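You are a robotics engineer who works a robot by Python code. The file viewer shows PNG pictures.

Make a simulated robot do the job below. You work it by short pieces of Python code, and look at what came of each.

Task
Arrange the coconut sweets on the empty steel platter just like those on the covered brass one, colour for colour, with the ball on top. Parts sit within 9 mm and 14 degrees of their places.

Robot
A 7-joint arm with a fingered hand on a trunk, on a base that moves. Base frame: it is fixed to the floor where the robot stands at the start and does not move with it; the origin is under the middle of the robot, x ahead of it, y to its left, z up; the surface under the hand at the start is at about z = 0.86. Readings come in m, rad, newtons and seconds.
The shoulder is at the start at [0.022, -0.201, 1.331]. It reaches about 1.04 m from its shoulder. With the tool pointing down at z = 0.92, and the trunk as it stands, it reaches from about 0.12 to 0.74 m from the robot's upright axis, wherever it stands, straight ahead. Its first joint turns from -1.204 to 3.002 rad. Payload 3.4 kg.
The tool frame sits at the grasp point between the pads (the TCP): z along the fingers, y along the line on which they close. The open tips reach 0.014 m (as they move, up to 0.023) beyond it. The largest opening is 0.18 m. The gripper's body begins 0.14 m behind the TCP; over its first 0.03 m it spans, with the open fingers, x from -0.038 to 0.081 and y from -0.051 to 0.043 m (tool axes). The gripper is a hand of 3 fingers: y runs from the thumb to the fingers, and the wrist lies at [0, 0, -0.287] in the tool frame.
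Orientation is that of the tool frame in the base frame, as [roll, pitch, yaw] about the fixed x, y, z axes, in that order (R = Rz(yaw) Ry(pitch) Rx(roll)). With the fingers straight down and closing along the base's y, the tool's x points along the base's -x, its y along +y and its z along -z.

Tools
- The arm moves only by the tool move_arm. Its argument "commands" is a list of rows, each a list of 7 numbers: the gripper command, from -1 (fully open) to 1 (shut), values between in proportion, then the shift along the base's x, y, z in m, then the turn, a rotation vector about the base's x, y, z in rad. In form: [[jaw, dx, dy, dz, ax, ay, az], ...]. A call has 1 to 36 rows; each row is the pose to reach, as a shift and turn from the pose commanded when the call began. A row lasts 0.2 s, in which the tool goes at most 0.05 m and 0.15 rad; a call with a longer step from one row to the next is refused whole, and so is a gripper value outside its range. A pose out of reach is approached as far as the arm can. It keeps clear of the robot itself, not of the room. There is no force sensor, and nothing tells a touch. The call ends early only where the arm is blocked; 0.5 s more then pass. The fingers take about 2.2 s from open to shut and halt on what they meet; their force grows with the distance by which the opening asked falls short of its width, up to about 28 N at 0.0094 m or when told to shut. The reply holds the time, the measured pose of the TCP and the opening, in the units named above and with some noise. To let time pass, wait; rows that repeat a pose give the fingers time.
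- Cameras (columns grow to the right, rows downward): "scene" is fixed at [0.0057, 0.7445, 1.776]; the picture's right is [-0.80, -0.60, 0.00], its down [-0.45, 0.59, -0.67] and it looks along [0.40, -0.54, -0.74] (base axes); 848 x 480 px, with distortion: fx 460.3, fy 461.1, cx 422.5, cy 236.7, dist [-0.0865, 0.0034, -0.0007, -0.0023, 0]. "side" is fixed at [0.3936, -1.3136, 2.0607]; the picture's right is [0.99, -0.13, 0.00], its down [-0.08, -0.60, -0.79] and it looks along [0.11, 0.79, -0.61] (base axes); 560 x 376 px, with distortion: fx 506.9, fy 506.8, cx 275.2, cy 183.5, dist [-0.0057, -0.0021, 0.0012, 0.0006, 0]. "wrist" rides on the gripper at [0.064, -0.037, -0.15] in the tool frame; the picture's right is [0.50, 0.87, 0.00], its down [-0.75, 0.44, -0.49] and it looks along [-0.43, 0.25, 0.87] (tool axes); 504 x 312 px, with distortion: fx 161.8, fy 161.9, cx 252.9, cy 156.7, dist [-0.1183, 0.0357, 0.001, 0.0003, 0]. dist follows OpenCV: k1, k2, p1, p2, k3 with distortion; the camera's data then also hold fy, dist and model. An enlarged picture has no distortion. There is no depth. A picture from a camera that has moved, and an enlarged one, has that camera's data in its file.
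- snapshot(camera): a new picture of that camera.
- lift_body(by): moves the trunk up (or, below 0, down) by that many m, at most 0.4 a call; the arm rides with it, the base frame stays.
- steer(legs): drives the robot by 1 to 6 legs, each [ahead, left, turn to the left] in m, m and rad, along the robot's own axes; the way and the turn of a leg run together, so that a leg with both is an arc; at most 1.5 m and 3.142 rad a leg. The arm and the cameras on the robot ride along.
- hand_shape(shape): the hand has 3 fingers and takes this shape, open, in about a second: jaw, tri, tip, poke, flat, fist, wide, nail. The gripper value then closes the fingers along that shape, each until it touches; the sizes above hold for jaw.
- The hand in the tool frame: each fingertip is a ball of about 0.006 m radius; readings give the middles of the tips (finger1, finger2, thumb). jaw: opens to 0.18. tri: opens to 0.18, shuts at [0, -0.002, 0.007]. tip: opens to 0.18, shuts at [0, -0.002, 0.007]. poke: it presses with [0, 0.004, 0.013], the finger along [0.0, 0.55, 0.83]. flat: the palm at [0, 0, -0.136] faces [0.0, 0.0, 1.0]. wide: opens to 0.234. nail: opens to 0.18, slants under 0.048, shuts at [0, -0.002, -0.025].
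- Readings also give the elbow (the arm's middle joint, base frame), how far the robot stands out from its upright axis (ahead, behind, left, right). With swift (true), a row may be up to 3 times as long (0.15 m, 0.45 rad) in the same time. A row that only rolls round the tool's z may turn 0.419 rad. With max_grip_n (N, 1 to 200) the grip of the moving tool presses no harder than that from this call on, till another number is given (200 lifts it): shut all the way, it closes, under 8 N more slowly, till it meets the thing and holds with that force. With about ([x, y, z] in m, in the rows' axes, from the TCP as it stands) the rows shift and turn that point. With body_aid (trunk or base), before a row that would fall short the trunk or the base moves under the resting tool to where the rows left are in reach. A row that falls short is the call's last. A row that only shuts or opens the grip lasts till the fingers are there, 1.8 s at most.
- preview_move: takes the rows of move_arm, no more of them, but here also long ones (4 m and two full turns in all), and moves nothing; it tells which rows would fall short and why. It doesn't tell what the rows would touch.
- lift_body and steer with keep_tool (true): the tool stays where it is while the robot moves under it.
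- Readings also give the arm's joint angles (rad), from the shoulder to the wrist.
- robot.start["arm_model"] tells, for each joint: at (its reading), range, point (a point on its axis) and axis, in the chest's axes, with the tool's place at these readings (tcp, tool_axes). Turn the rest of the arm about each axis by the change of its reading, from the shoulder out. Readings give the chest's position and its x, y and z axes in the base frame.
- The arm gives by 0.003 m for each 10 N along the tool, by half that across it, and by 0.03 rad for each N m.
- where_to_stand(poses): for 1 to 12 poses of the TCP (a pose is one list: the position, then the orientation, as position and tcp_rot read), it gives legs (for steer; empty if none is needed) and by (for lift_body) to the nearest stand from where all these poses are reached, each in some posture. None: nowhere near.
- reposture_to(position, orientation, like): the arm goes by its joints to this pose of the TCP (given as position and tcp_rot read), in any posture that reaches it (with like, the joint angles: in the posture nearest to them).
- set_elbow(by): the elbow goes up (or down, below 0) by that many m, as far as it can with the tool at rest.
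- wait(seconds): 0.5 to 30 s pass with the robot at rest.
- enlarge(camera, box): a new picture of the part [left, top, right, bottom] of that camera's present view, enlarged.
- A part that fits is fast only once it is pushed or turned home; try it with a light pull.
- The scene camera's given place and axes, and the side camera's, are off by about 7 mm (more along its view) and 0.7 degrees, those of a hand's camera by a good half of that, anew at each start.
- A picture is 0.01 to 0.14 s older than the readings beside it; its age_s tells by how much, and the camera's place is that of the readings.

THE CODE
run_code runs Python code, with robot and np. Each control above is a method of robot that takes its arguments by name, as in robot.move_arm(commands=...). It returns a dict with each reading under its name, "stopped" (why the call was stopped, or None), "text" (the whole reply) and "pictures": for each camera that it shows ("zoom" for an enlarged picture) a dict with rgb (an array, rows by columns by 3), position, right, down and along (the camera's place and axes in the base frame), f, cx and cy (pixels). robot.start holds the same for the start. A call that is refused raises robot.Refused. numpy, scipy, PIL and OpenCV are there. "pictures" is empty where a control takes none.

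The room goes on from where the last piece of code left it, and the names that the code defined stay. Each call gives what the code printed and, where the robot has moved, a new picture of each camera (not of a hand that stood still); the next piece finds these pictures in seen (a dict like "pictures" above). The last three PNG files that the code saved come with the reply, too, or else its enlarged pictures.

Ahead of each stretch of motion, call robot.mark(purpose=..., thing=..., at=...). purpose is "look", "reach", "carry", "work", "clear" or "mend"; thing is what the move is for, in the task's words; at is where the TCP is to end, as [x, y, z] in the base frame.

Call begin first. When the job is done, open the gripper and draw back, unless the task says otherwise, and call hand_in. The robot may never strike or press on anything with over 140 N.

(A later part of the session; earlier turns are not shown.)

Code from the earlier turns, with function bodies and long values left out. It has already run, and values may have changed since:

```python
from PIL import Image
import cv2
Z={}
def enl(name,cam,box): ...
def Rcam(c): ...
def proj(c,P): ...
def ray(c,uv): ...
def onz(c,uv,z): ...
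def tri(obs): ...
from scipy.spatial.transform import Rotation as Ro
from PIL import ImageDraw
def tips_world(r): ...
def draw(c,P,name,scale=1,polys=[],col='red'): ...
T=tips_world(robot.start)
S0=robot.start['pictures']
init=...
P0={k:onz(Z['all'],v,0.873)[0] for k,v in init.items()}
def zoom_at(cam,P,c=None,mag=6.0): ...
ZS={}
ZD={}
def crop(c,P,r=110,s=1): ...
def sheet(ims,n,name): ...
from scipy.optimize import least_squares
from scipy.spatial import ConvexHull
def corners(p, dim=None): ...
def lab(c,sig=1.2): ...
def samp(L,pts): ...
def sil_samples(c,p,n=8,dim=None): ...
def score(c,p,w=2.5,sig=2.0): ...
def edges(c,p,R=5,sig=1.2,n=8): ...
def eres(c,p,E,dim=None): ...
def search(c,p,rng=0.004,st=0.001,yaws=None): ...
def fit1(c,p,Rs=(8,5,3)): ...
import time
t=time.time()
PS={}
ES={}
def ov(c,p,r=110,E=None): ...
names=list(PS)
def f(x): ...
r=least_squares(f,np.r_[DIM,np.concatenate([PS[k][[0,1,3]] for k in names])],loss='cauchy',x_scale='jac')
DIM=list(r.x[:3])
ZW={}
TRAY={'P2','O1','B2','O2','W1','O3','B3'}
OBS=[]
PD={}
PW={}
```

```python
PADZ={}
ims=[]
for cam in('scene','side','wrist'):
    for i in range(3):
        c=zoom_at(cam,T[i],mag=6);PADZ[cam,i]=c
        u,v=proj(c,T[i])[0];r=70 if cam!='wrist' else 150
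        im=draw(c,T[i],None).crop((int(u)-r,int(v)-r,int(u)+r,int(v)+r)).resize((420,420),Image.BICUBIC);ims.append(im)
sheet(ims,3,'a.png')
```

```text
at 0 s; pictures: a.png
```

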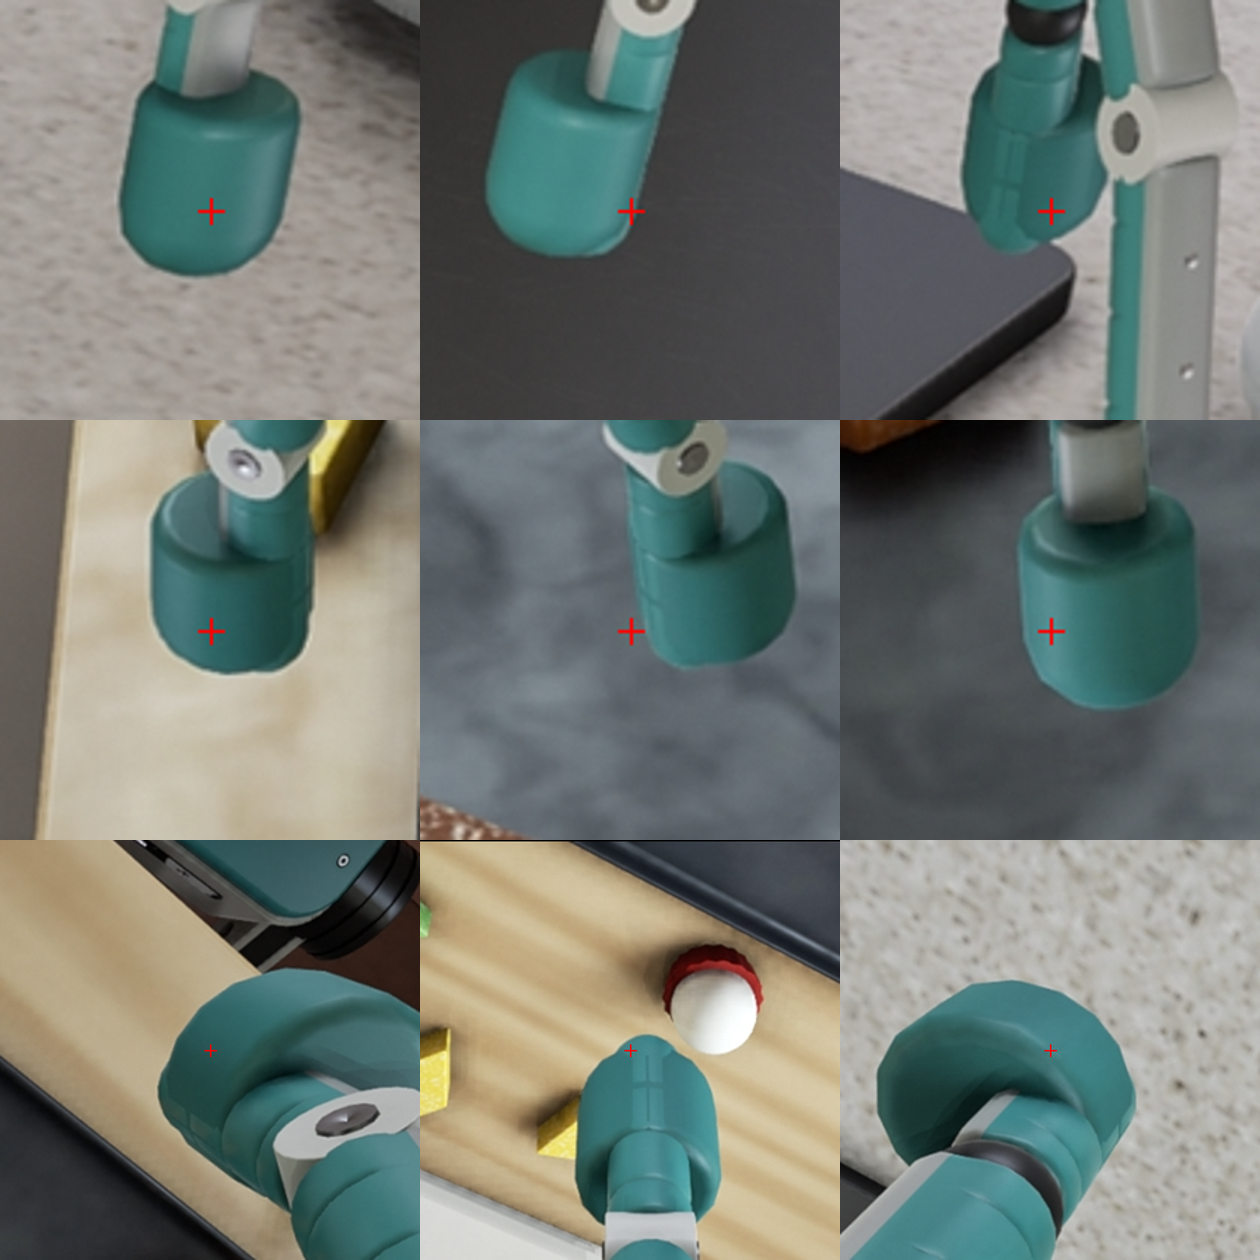

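```python
def padpts(r,i,pp):
    # pp: rho, offset outward, z of bottom rel. tip, z of top rel. tip, corner radius, ball radius
    rho,off,zb,zt,cr,rb=pp
    R=Ro.from_euler('xyz',r['tcp_rot']).as_matrix();tips=np.array(r['fingertips'])
    u=np.array([[.866,.5,0],[-.866,.5,0],[0,-1,0]])[i]
    rad=np.mean([tips[j]@np.array([[.866,.5,0],[-.866,.5,0],[0,-1,0]])[j] for j in range(3)]) if r.get('sym',True) else tips[i]@u
    t=u*rad+[0,0,tips[:,2].mean()]
    th=np.linspace(0,2*np.pi,48,endpoint=False);pts=[]
    for ph in np.linspace(0,np.pi/2,6):
        rr=rho-cr+cr*np.cos(ph)
        for zz in(zb-cr+cr*np.sin(ph),zt+cr-cr*np.sin(ph)):
            pts.append(t+u*off+np.c_[rr*np.cos(th),rr*np.sin(th),np.full(48,zz)])
    for ph in np.linspace(0,np.pi/2,7):
        pts.append(t+rb*np.c_[np.cos(ph)*np.cos(th),np.cos(ph)*np.sin(th),np.full(48,np.sin(ph))])
    return np.concatenate(pts)@R.T+np.array(r['position'])
def tealedge(c,cen,dirs,R):
    # support points of teal blob along directions
    rgb=cv2.GaussianBlur(c['rgb'],(0,0),0.8).astype(float);m=((rgb[...,1]-rgb[...,0])/(rgb[...,1]+rgb[...,0]+10)>0.2)&(rgb[...,1]>=rgb[...,2]-4)&(rgb[...,2]>rgb[...,0]+12)
    return m
ims=[]
for (cam,i),c in PADZ.items():
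    m=tealedge(c,None,None,None);u,v=proj(c,T[i])[0];r=70 if cam!='wrist' else 150
    rgb=c['rgb'].copy();cs,_=cv2.findContours(m.astype(np.uint8),cv2.RETR_LIST,cv2.CHAIN_APPROX_NONE);cv2.drawContours(rgb,cs,-1,(255,0,0),1)
    q=proj(c,padpts(robot.start,i,[.012,.006,.006,-.019,.003,.006]));cv2.polylines(rgb,[q[ConvexHull(q).vertices].round().astype(np.int32)],True,(255,255,0),1)
    ims.append(Image.fromarray(rgb).crop((int(u)-r,int(v)-r,int(u)+r,int(v)+r)).resize((420,420),Image.BICUBIC))
sheet(ims,3,'a.png')
```

```text
at 0 s; pictures: a.png
```

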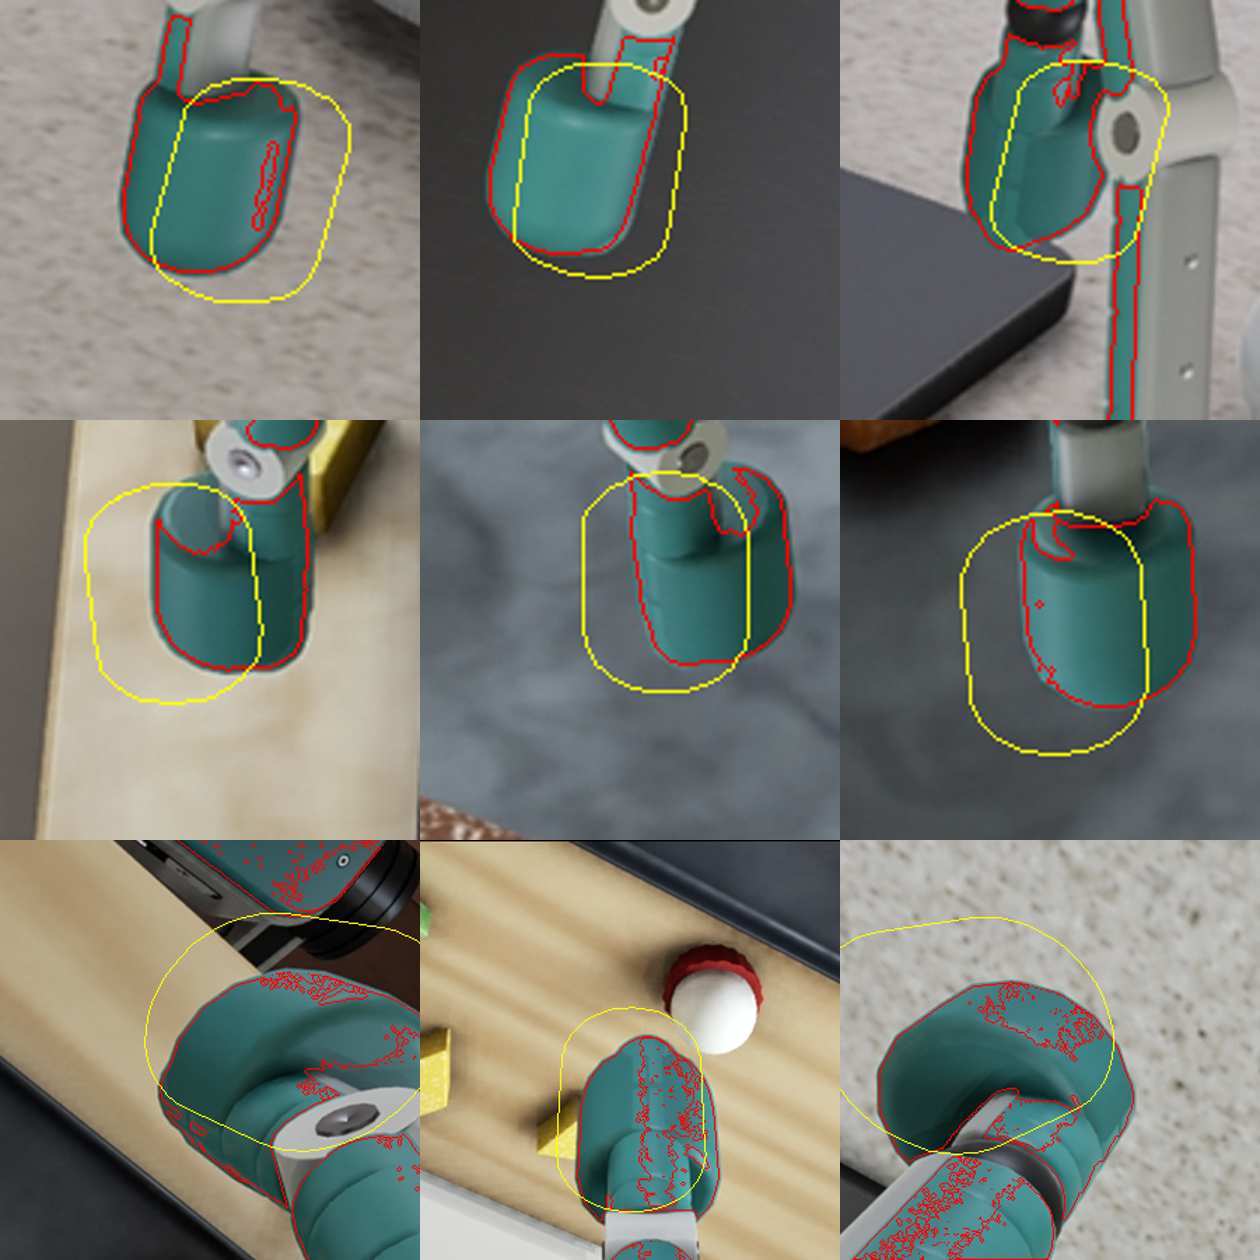

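```python
UU=np.array([[.8660,.5,0],[-.8660,.5,0],[0,-1,0]])
_th=np.linspace(0,2*np.pi,36,endpoint=False)
def padpts(r,i,pp):
    rho,off,zb,cr,rb,tilt=pp
    R=Ro.from_euler('xyz',r['tcp_rot']).as_matrix();tips=np.array(r['fingertips']);u=UU[i];w=np.cross([0,0,1],u)
    rad=np.mean([tips[j]@UU[j] for j in range(3)]);t=u*rad+[0,0,tips[:,2].mean()]
    ax=np.array([0,0,1])*np.cos(tilt)+u*np.sin(tilt);uo=u*np.cos(tilt)-np.array([0,0,1])*np.sin(tilt)
    ring=np.outer(np.cos(_th),uo)+np.outer(np.sin(_th),w);pts=[]
    for ph in np.linspace(0,np.pi/2,6):
        pts.append(t+uo*off+ring*(rho-cr+cr*np.cos(ph))+ax*(zb-cr+cr*np.sin(ph)))
    pts.append(t+uo*off+ring*rho+ax*(zb-0.02))
    for ph in np.linspace(0,np.pi/2,7): pts.append(t+rb*(ring*np.cos(ph)+ax*np.sin(ph)))
    return np.concatenate(pts)@R.T+np.array(r['position'])
PADOBS=[]
ctr={('scene',0):(0,0,np.arange(50,181,13)),('scene',1):(-20,-15,np.arange(45,181,13)),('scene',2):(-10,-10,np.arange(75,181,13)),
('side',0):(8,-10,np.arange(20,161,14)),('side',1):(28,-10,np.arange(20,161,14)),('side',2):(18,0,np.arange(20,161,14)),
('wrist',0):(30,0,np.arange(185,276,10)),('wrist',1):(10,30,np.arange(200,341,14)),('wrist',2):(-20,20,np.arange(240,351,11))}
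for (cam,i),c in PADZ.items():
    m=tealedge(c,None,None,None);u,v=proj(c,T[i])[0];du,dv,ang=ctr[cam,i];cu,cv_=u+du,v+dv
    m=cv2.morphologyEx(m.astype(np.uint8),cv2.MORPH_CLOSE,np.ones((3,3)));m=cv2.morphologyEx(m,cv2.MORPH_OPEN,np.ones((3,3)))
    yy,xx=np.nonzero(m);rr=np.hypot(xx-cu,yy-cv_)<(40 if cam!='wrist' else (110 if i!=1 else 65))
    if (cam,i)==('scene',2): rr&=xx<u+10
    if (cam,i)==('wrist',0): rr&=yy>v-62
    X=np.c_[xx,yy][rr];out=[];L=lab(c,1.0)
    for a in np.radians(ang):
        n=np.array([np.cos(a),np.sin(a)]);s=X@n;P=X[s>s.max()-0.7].mean(0);ts=np.arange(-3,4.01,.25)
        pr=samp(L,P+ts[:,None]*n);g=np.linalg.norm(pr[4:]-pr[:-4],axis=1);out.append([*n,(P@n)+ts[g.argmax()+2]])
    PADOBS.append(dict(t=cam,c=c,i=i,r=robot.start,S=np.array(out)))
def corr(c,d):
    # d: 3 translation, 3 rotation, both in the camera's own axes
    R=Rcam(c);R2=Ro.from_rotvec(d[3:]).as_matrix().T@R
    o={k:v for k,v in c.items()};o['position']=np.array(c['position'])+d[:3]@R;o['right'],o['down'],o['along']=R2;return o
CAL=dict(scene=np.zeros(6),side=np.zeros(6),wrist=np.zeros(6),zt=0.858,ztray=0.862,dim=np.array(DIM),pad=np.array([.012,.006,.003,.003,.006,0.1]))
POSE={k:PS[k][[0,1,3]].copy() for k in PS}
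LEV={k:('tray' if k in TRAY else 'table') for k in PS}
def pack():
    return np.r_[CAL['scene'],CAL['side'],CAL['wrist'],CAL['zt'],CAL['ztray'],CAL['dim'],CAL['pad'],np.concatenate([POSE[k] for k in POSE])]
def unpack(x):
    C=dict(scene=x[:6],side=x[6:12],wrist=x[12:18],zt=x[18],ztray=x[19],dim=x[20:23],pad=x[23:29]);return C,{k:x[29+3*i:32+3*i] for i,k in enumerate(POSE)}
def full(k,C=None,P=None):
    C=C or CAL;P=P or POSE
    return np.array([P[k][0],P[k][1],(C['ztray'] if LEV[k]=='tray' else C['zt'])+C['dim'][2],P[k][2]])
def rob(r,s=1.0): return np.sign(r)*s*np.sqrt(np.log1p((r/s)**2))
def resid(x,parts=False):
    C,P=unpack(x);out=[]
    for o in OBS: out.append(rob(eres(corr(o['c'],C[o['t']]),full(o['k'],C,P),o['E'],C['dim']))/1.5)
    n=len(out)
    for o in PADOBS:
        q=proj(corr(o['c'],C[o['t']]),padpts(o['r'],o['i'],C['pad']));out.append(rob((q@o['S'][:,:2].T).max(0)-o['S'][:,2],2.0)/(2.0 if o['t']!='wrist' else 4))
    for t,s in(('scene',1),('side',1),('wrist',.6)): out.append(C[t]/(np.array([.004,.004,.007,.007,.007,.007])*s))
    out.append((C['pad']-[.012,.006,.003,.003,.006,0.1])/[.002,.002,.003,.002,.0005,.2])
    return out if parts else np.concatenate(out)
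def bundle():
    global CAL,POSE
    r=least_squares(resid,pack(),x_scale='jac',max_nfev=40);CAL,POSE=unpack(r.x);sd=np.sqrt(np.diag(np.linalg.inv(r.jac.T@r.jac)))
    print(CAL);print('sd',sd[:32]);print([round(float(np.std(a)),2) for a in resid(r.x,True)])
t=time.time();bundle();print(time.time()-t)
for k in POSE:print(k,full(k),np.degrees(POSE[k][2]).round(1))
ims=[]
for o in PADOBS:
    c=corr(o['c'],CAL[o['t']]);i=o['i'];u,v=proj(c,T[i])[0];r=70 if o['t']!='wrist' else 150;rgb=c['rgb'].copy()
    q=proj(c,padpts(robot.start,i,CAL['pad']));cv2.polylines(rgb,[q[ConvexHull(q).vertices].round().astype(np.int32)],True,(255,255,0),1)
    ims.append(Image.fromarray(rgb).crop((int(u)-r,int(v)-r,int(u)+r,int(v)+r)).resize((320,320),Image.BICUBIC))
sheet(ims,3,'a.png')
```

```text
{'scene': array([ 0.0026, -0.    , -0.002 , -0.0007,  0.0026, -0.0005]), 'side': array([-0.0053,  0.0011, -0.0008,  0.0001, -0.0018, -0.0002]), 'wrist': array([-0.0027, -0.0028, -0.0037,  0.0074,  0.0008,  0.0025]), 'zt': np.float64(0.8598420704909541), 'ztray': np.float64(0.8637758745626121), 'dim': array([0.0343, 0.0198, 0.0151]), 'pad': array([0.0111, 0.0058, 0.0039, 0.005 , 0.006 , 0.1281])}
sd [0.0019 0.0016 0.0038 0.0007 0.0011 0.001  0.0016 0.0012 0.004  0.0007 0.0012 0.0009 0.0003 0.0004 0.0008 0.0006 0.0009 0.0011 0.0012 0.0012 0.0002 0.0001
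 0.0002 0.0004 0.0005 0.0011 0.0016 0.0004 0.054  0.0014 0.0008 0.0091]
[0.23, 0.15, 0.24, 0.09, 0.24, 0.12, 0.15, 0.55, 0.21, 0.09, 0.2, 0.13, 0.22, 0.2, 0.14, 0.24, 0.17, 0.12, 0.1, 0.23, 0.2, 0.14, 0.26, 0.16, 0.45, 0.42, 0.11, 0.32, 0.15, 0.3, 0.27, 0.61, 0.1, 0.1, 0.18, 0.48, 0.1, 0.17, 0.25, 0.13, 0.14, 0.11, 0.26, 0.28, 0.29, 0.23, 0.29, 0.16, 0.19, 0.2, 0.25, 0.17, 0.28, 0.32, 0.52, 1.07, 0.45]
66.69666838645935
Y1 [ 0.8505 -0.24    0.8749 -0.0753] -4.3
Y2 [ 0.8348 -0.1423  0.8749  2.4   ] 137.5
G1 [ 0.7582 -0.3097  0.8749  1.6642] 95.4
G2 [0.7591 0.0416 0.8749 0.2436] 14.0
P1 [0.8812 0.1833 0.8749 2.2197] 127.2
P2 [ 0.5892 -0.1452  0.8789  2.7643] 158.4
O1 [ 0.4669 -0.2908  0.8789  2.1905] 125.5
B1 [ 0.2859 -0.314   0.8749  2.2992] 131.7
B2 [ 0.4921 -0.0511  0.8789  1.961 ] 112.4
O2 [ 0.392  -0.0895  0.8789  3.0361] 174.0
W1 [ 0.4014 -0.0117  0.8789  1.5315] 87.8
G3 [ 0.2995 -0.0658  0.8749  0.5657] 32.4
O3 [0.6395 0.1078 0.8789 1.6374] 93.8
W2 [0.6525 0.2206 0.8749 0.0244] 1.4
W3 [0.5626 0.2524 0.8749 2.4696] 141.5
B3 [0.4483 0.1346 0.8789 1.8921] 108.4
Y3 [0.3274 0.0984 0.8749 1.7164] 98.3
P3 [0.3073 0.2735 0.8749 1.0813] 62.0
at 0 s; pictures: a.png
```

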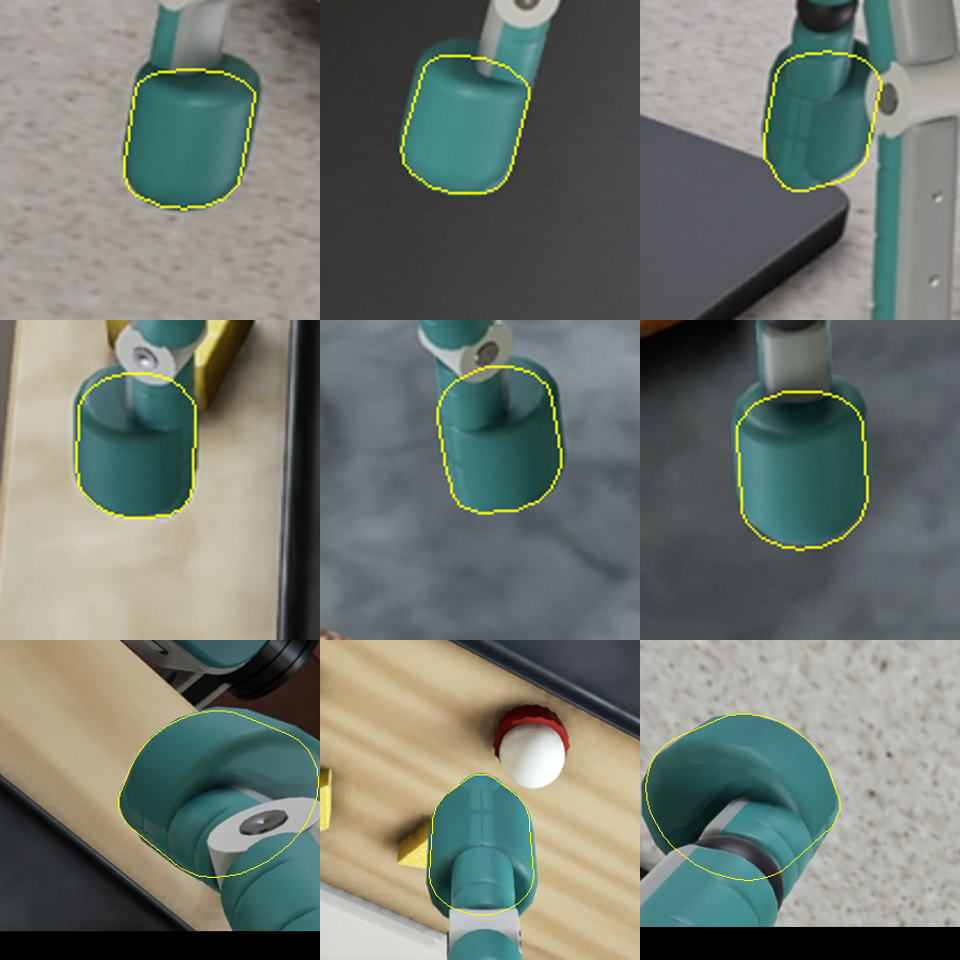

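```python
DIM=list(CAL['dim'])
def CC(c,t): return corr(c,CAL[t])
bs=CC(Z['bs6'],'scene');bd=CC(Z['brass_side'],'side')
print(tri([(bs,[405.5,167.5]),(bd,[276.5,127])]))
def rect(c,cen,z,half=0.13,res=0.0003):
    n=int(2*half/res);g=(np.arange(n)-n/2+.5)*res
    # picture: right = -y, up = +x
    X,Y=np.meshgrid(-g,-g,indexing='ij');P=np.c_[X.ravel()+cen[0],Y.ravel()+cen[1],np.full(n*n,z)]
    q=proj(c,P).astype(np.float32).reshape(n,n,2);return cv2.remap(c['rgb'],q[...,0],q[...,1],cv2.INTER_CUBIC)
cb=np.array([0.777,0.444])
sheet([Image.fromarray(rect(c,cb,z,0.14,0.0004)) for z in(0.879,0.894) for c in(bs,bd)],2,'a.png')
Image.fromarray(bs['rgb']).resize((1696,964),Image.BICUBIC).save('b.png')
Image.fromarray(bd['rgb']).resize((1680,1125),Image.BICUBIC).save('c.png')
```

```text
(array([0.7752, 0.4432, 0.9184]), [np.float64(2.698855488738299e-06), np.float64(2.6988554887157462e-06)])
at 0 s; pictures: a.png, b.png, c.png
```

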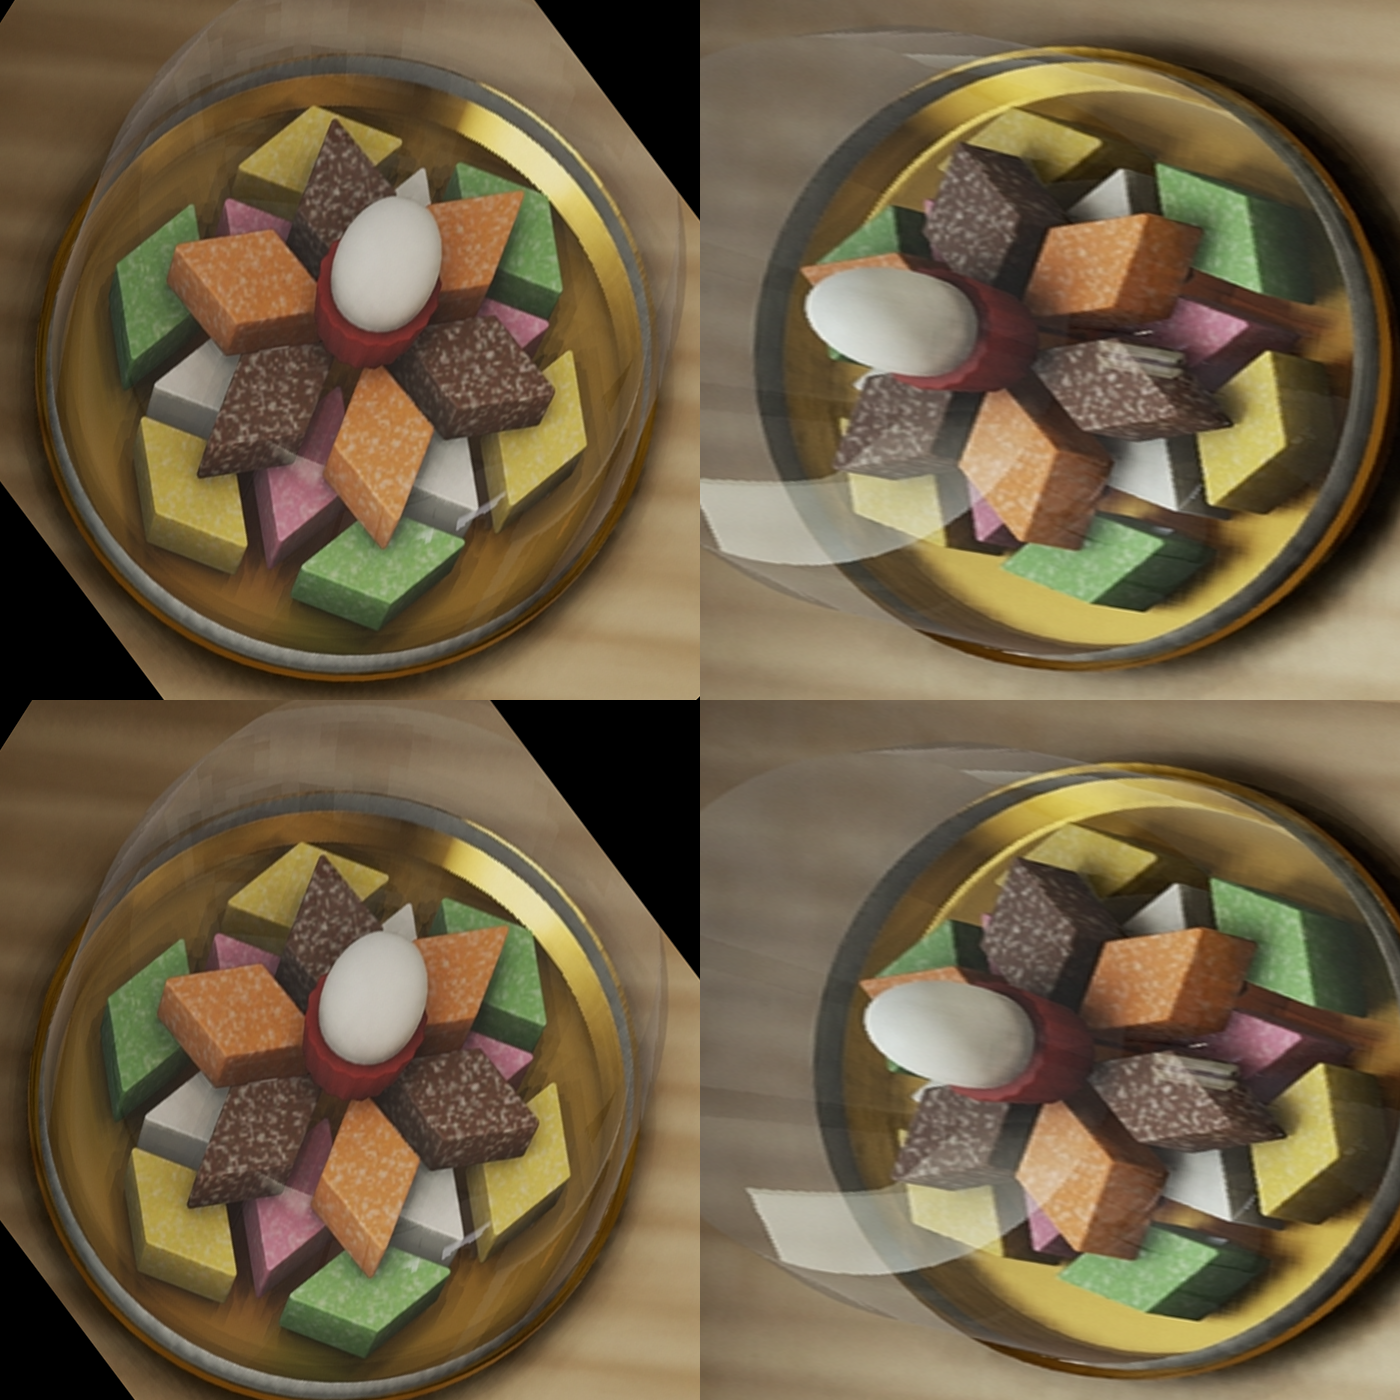

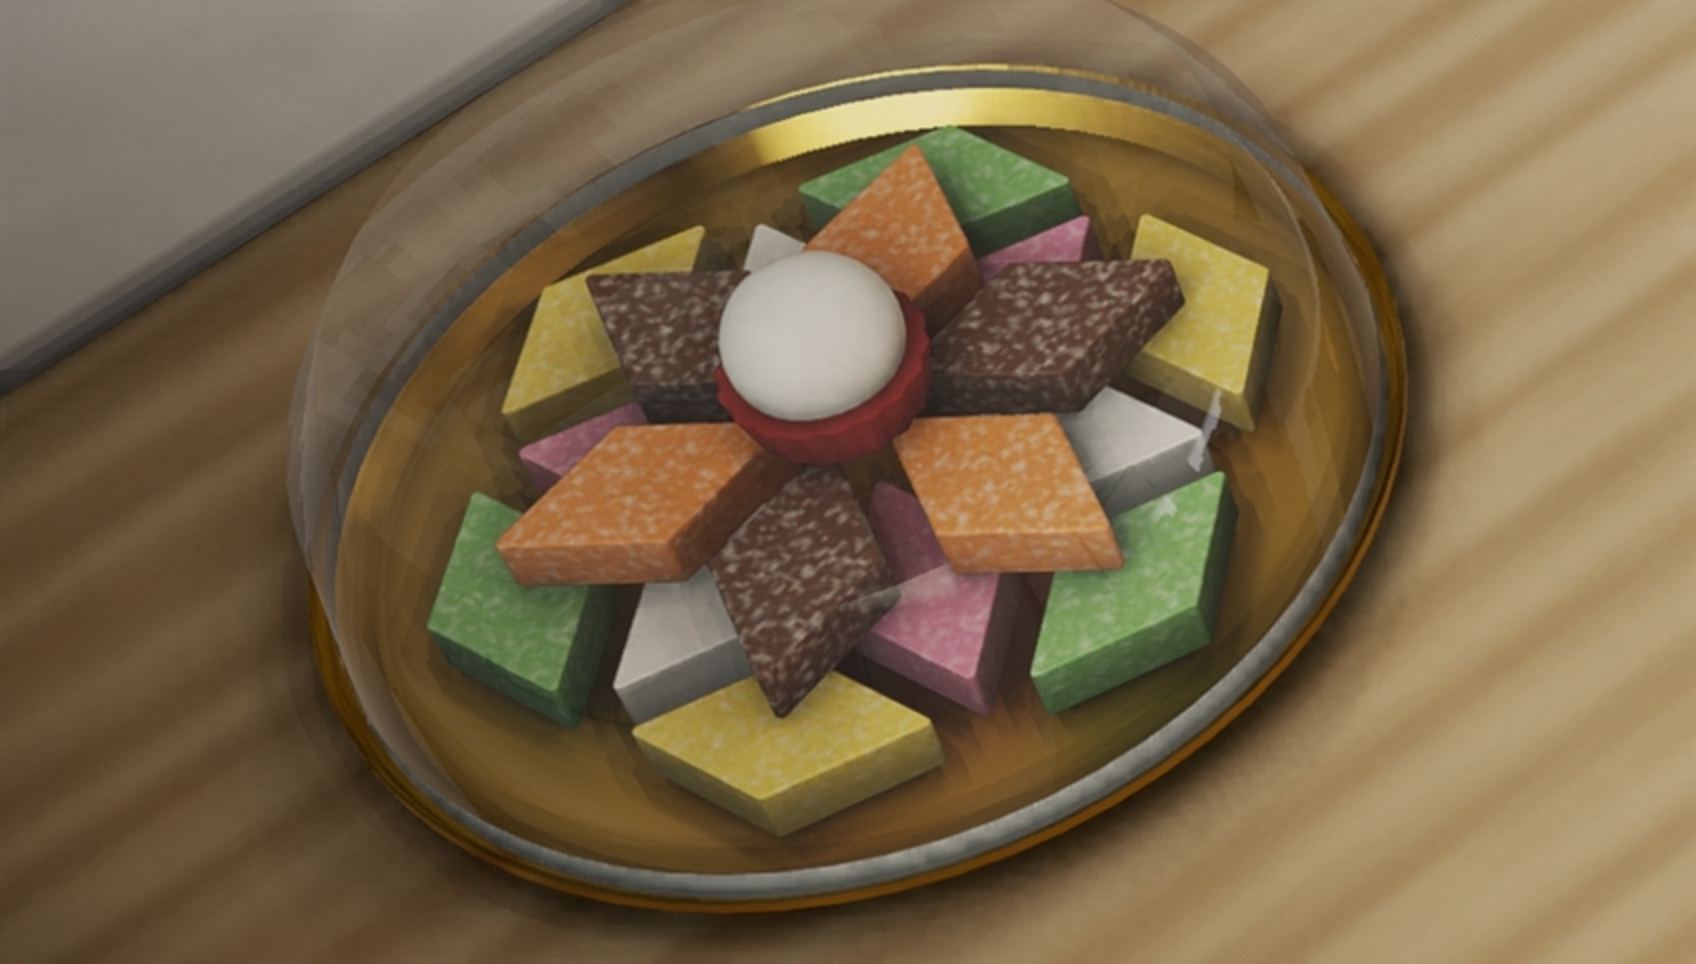

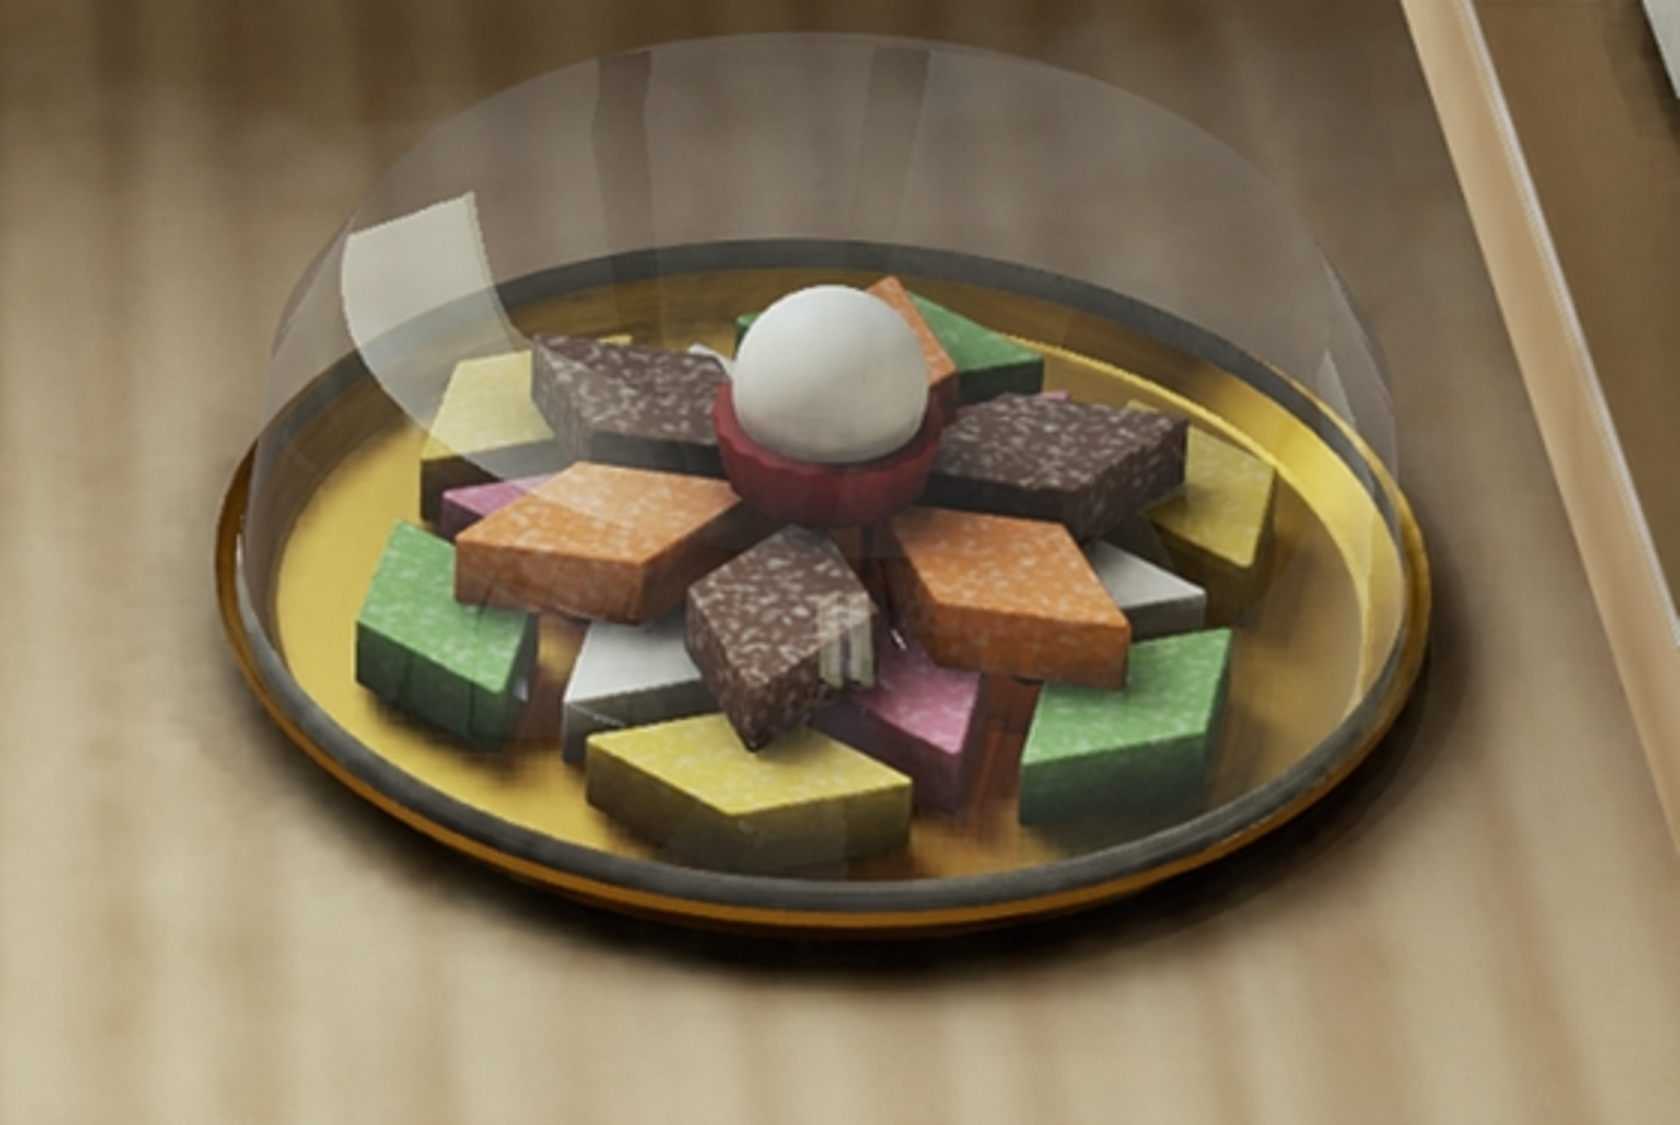

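```python
cb=np.array([0.7752,0.4432])
zl=0.8789;zu=0.894
# corner index: 0 tip, 1 obtuse, 2 tip, 3 obtuse ; start from regular pattern and snap clicked corners
clicks={'oG_a':(zl,[(800,187),(950,125),(1072,180)]),'oY_a':(zl,[(1143,212),(1269,268),(1243,398)]),'oG_b':(zl,[(1224,470),(1197,610),(1030,682)]),
'oY_b':(zl,[(632,733),(765,798),(932,720)]),'oG_c':(zl,[(474,491),(428,627),(557,696)]),'oY_c':(zl,[(706,225),(543,287),(501,413)]),
'iW_a':(zl,[(758,222)]),'iP_a':(zl,[(1089,214)]),'iW_b':(zl,[(1206,432),(1112,388)]),'iP_b':(zl,[(976,682),(878,482)]),'iW_c':(zl,[(613,690)]),'iP_c':(zl,[(518,452),(638,402)]),
'uO_a':(zu,[(915,143),(972,255)]),'uB_a':(zu,[(1172,260),(1013,263),(1075,373)]),'uO_b':(zu,[(1113,527),(1056,413),(940,532)]),'uB_b':(zu,[(775,690),(708,555),(880,575)]),'uO_c':(zu,[(495,547),(617,425),(668,542)]),'uB_c':(zu,[(585,275),(640,388),(750,270)])}
M={}
for k,(zz,uv) in clicks.items():
    W=onz(bs,(np.array(uv)+.5)/2-.5,zz)[:,:2]
    if k[0]=='o':
        cen=(W[0]+W[2])/2;yw=np.arctan2(*(W[2]-W[0])[::-1])
    else:
        d=W[0]-cb;d/=np.linalg.norm(d);cen=W[0]-d*0.0335;yw=np.arctan2(d[1],d[0])
    def f(x):
        C=corners(np.array([x[0],x[1],zz,x[2]]),[.0335,.0198,.015])[:4,:2]
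        return np.r_[np.concatenate([C[np.argmin(np.linalg.norm(C-w,axis=1))]-w for w in W]),(x[2]-yw)*1e-4]
    x=least_squares(f,[*cen,yw]).x;M[k]=np.array([x[0],x[1],zz,x[2]])
def occluded(cpos,P,pieces,skip,balls=[]):
    # ray from P to camera against prisms
    occ=np.zeros(len(P),bool);D=cpos-P;D/=np.linalg.norm(D,axis=1)[:,None]
    ts=np.arange(0.0015,0.09,0.001);X=P[:,None]+ts[None,:,None]*D[:,None]
    for k,p in pieces.items():
        c,s=np.cos(p[3]),np.sin(p[3]);dx=X[...,0]-p[0];dy=X[...,1]-p[1];m=1.06 if k!=skip else 0.98
        ins=(abs(dx*c+dy*s)/DIM[0]+abs(-dx*s+dy*c)/DIM[1]<m)&(X[...,2]<p[2]+(0.0005 if k!=skip else -0.0003))&(X[...,2]>p[2]-DIM[2])
        occ|=ins.any(1)
    for b,r in balls: occ|=(np.linalg.norm(X-b,axis=2)<r).any(1)
    return occ
EDG=[(0,1),(1,2),(2,3),(3,0),(4,5),(5,6),(6,7),(7,4)]
def edges2(c,p,pieces,k,R=4,balls=[],n=10,sig=1.0,mask=None):
    C=corners(p);q=proj(c,C);L=lab(c,sig);out=[];ts=np.arange(-R-1,R+1.01,.25);H,W=L.shape[:2]
    hv=list(ConvexHull(q).vertices);sil={frozenset((a,b)) for a,b in zip(hv,hv[1:]+hv[:1])}
    for i,j in EDG:
        if frozenset((i,j)) not in sil and (i>=4 or k[1:2]=='B' or k[0]=='B'): continue
        tt=np.linspace(.1,.9,n);P3=C[i]+tt[:,None]*(C[j]-C[i]);oc=occluded(np.array(c['position']),P3,pieces,k,balls)
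        d=q[j]-q[i];Tn=d/np.linalg.norm(d);N=np.array([Tn[1],-Tn[0]])
        for P in proj(c,P3[~oc]) if (~oc).any() else []:
            if not(R+3<P[0]<W-R-3 and R+3<P[1]<H-R-3): continue
            if mask is not None and mask[int(P[1]),int(P[0])]: continue
            pr=np.mean([samp(L,P+o*Tn+ts[:,None]*N) for o in(-3,-1.5,0,1.5,3)],0);g=np.linalg.norm(pr[8:]-pr[:-8],axis=1);m=g.argmax()
            if 0<m<len(g)-1 and g[m]>8: out.append((i,j,*(P+ts[m+4]*N)))
    return np.array(out).reshape(-1,4)
balls=[(np.array([*cb,0.9184]),0.020),(np.array([*cb,0.906]),0.023)]
for R in(8,5,4,3):
    EM={}
    for k,p in M.items():
        Es=[(c,edges2(c,p,M,k,R if c is bs else max(3,R*.7),balls)) for c in(bs,bd)];EM[k]=Es
        f=lambda x:np.concatenate([eres(c,np.array([x[0],x[1],p[2],x[2]]),E) for c,E in Es if len(E)]+[[(x[2]-p[3])*3]])
        r=least_squares(f,p[[0,1,3]],loss='cauchy',x_scale=[.001,.001,.03]);p[[0,1,3]]=r.x
for k,p in M.items():
    d=p[:2]-cb;an=np.degrees(np.arctan2(d[1],d[0]));print(k,p,'r %.1f ang %.1f yawrel %.1f'%(np.linalg.norm(d)*1e3,an,(np.degrees(p[3])-an-(90 if k[0]=='o' else 0)+90)%180-90),[len(E) for c,E in EM[k]])
for c,s,nm,j in((bs,2,'a.png',0),(bd,3,'b.png',1)):
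    im=draw(c,None,None,s,polys=[corners(p)[:4] for p in M.values()]);d=ImageDraw.Draw(im)
    for k in M:
        for e in EM[k][j][1]: u,v=(e[2:]+.5)*s-.5;d.ellipse([u-1.5,v-1.5,u+1.5,v+1.5],fill='red')
    im.save(nm)
```

```text
oG_a [ 0.8259  0.3803  0.8789 -2.4631] r 80.8 ang -51.2 yawrel 0.0 [29, 36]
oY_a [0.7458 0.3677 0.8789 2.7782] r 81.1 ang -111.3 yawrel 0.5 [49, 42]
oG_b [0.6951 0.4307 0.8789 1.7237] r 81.1 ang -171.1 yawrel -0.1 [54, 40]
oY_b [ 0.7243  0.5063  0.8789 -2.462 ] r 81.1 ang 128.9 yawrel 0.0 [54, 25]
oG_c [0.8044 0.5189 0.8789 2.7751] r 81.2 ang 68.9 yawrel 0.1 [48, 16]
oY_c [0.8552 0.456  0.8789 1.7278] r 81.0 ang 9.1 yawrel -0.1 [30, 23]
iW_a [ 0.819   0.4268  0.8789 -0.381 ] r 46.8 ang -20.5 yawrel -1.4 [8, 12]
iP_a [ 0.7819  0.397   0.8789 -1.3943] r 46.7 ang -81.8 yawrel 1.9 [11, 19]
iW_b [ 0.7385  0.4139  0.8789 -2.4595] r 47.0 ang -141.4 yawrel 0.5 [15, 16]
iP_b [0.7315 0.4601 0.8789 2.7725] r 46.9 ang 158.9 yawrel -0.0 [31, 10]
iW_c [0.7678 0.4897 0.8789 1.7241] r 47.1 ang 99.0 yawrel -0.2 [15, 3]
iP_c [0.8118 0.4728 0.8789 0.6788] r 47.1 ang 39.0 yawrel -0.1 [11, 5]
uO_a [ 0.8053  0.4067  0.894  -0.9022] r 47.3 ang -50.5 yawrel -1.2 [25, 52]
uB_a [ 0.759   0.3995  0.894  -1.9257] r 46.6 ang -110.3 yawrel -0.0 [25, 28]
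uO_b [ 0.7299  0.4357  0.894  -2.9896] r 45.9 ang -170.6 yawrel -0.7 [56, 41]
uB_b [0.7467 0.4793 0.894  2.2493] r 46.0 ang 128.3 yawrel 0.6 [33, 14]
uO_c [0.7929 0.4864 0.894  1.2062] r 46.7 ang 67.8 yawrel 1.4 [46, 12]
uB_c [0.8227 0.4503 0.894  0.1505] r 48.0 ang 8.5 yawrel 0.1 [20, 16]
at 0 s; pictures: a.png, b.png
```

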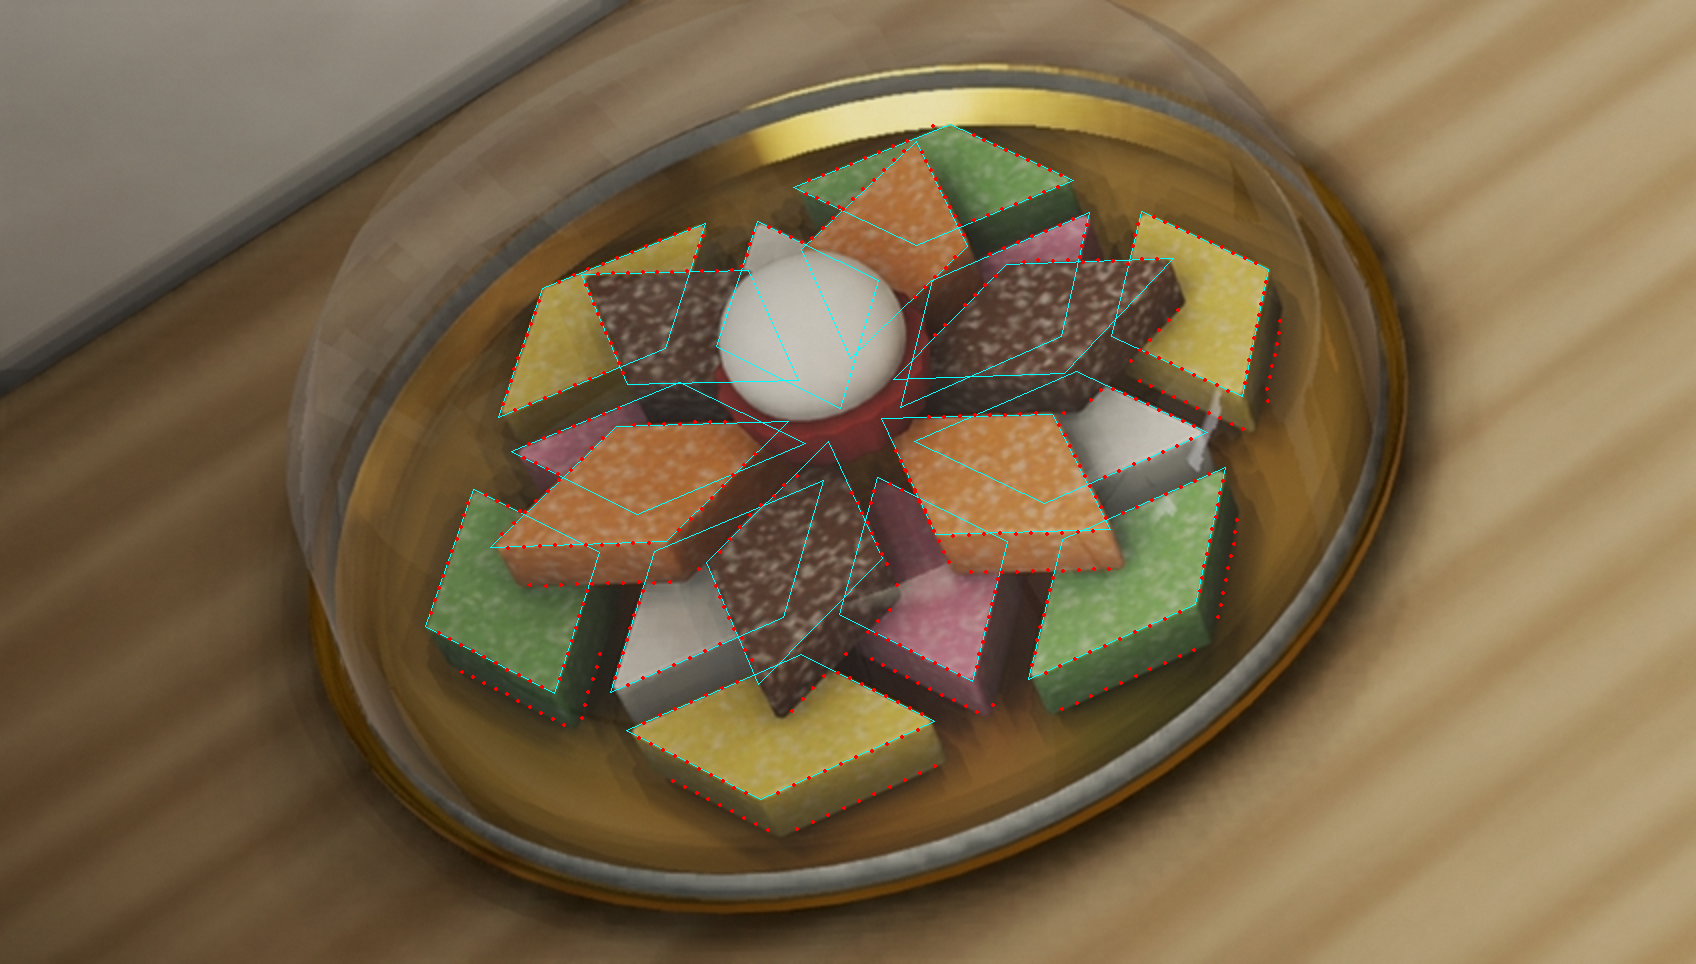

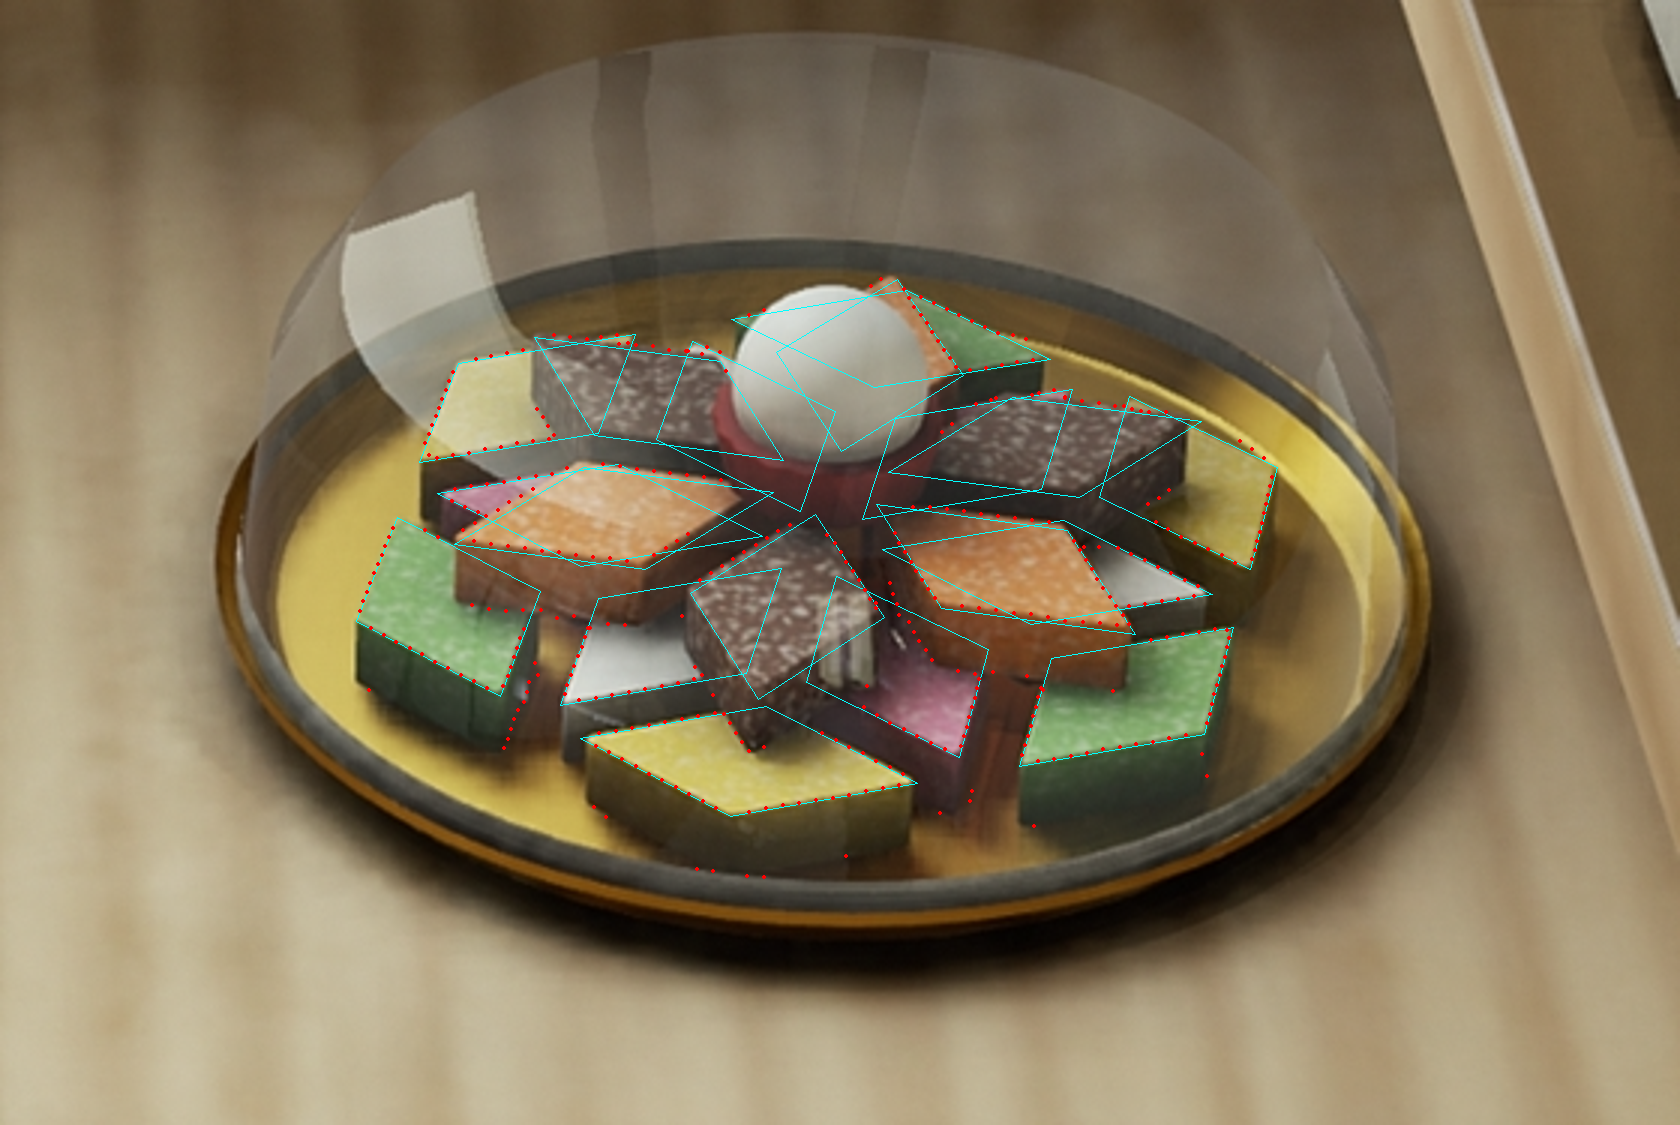

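```python
Z['steel6']=robot.enlarge(camera='scene',box=[215,322,365,452])['pictures']['zoom']
Z['base']=robot.enlarge(camera='scene',box=[400,290,700,480])['pictures']['zoom']
Z['shelf_side']=robot.enlarge(camera='side',box=[290,0,560,230])['pictures']['zoom']
sc=CC(S0['scene'],'scene');sd=CC(S0['side'],'side');wr=CC(S0['wrist'],'wrist')
Image.fromarray(sc['rgb']).resize((1696,960),Image.BICUBIC).save('a.png')
Image.fromarray(sd['rgb']).resize((1680,1128),Image.BICUBIC).save('b.png')
Image.fromarray(Z['base']['rgb']).save('c.png')
```

```text
at 0 s; pictures: a.png, b.png, c.png
```

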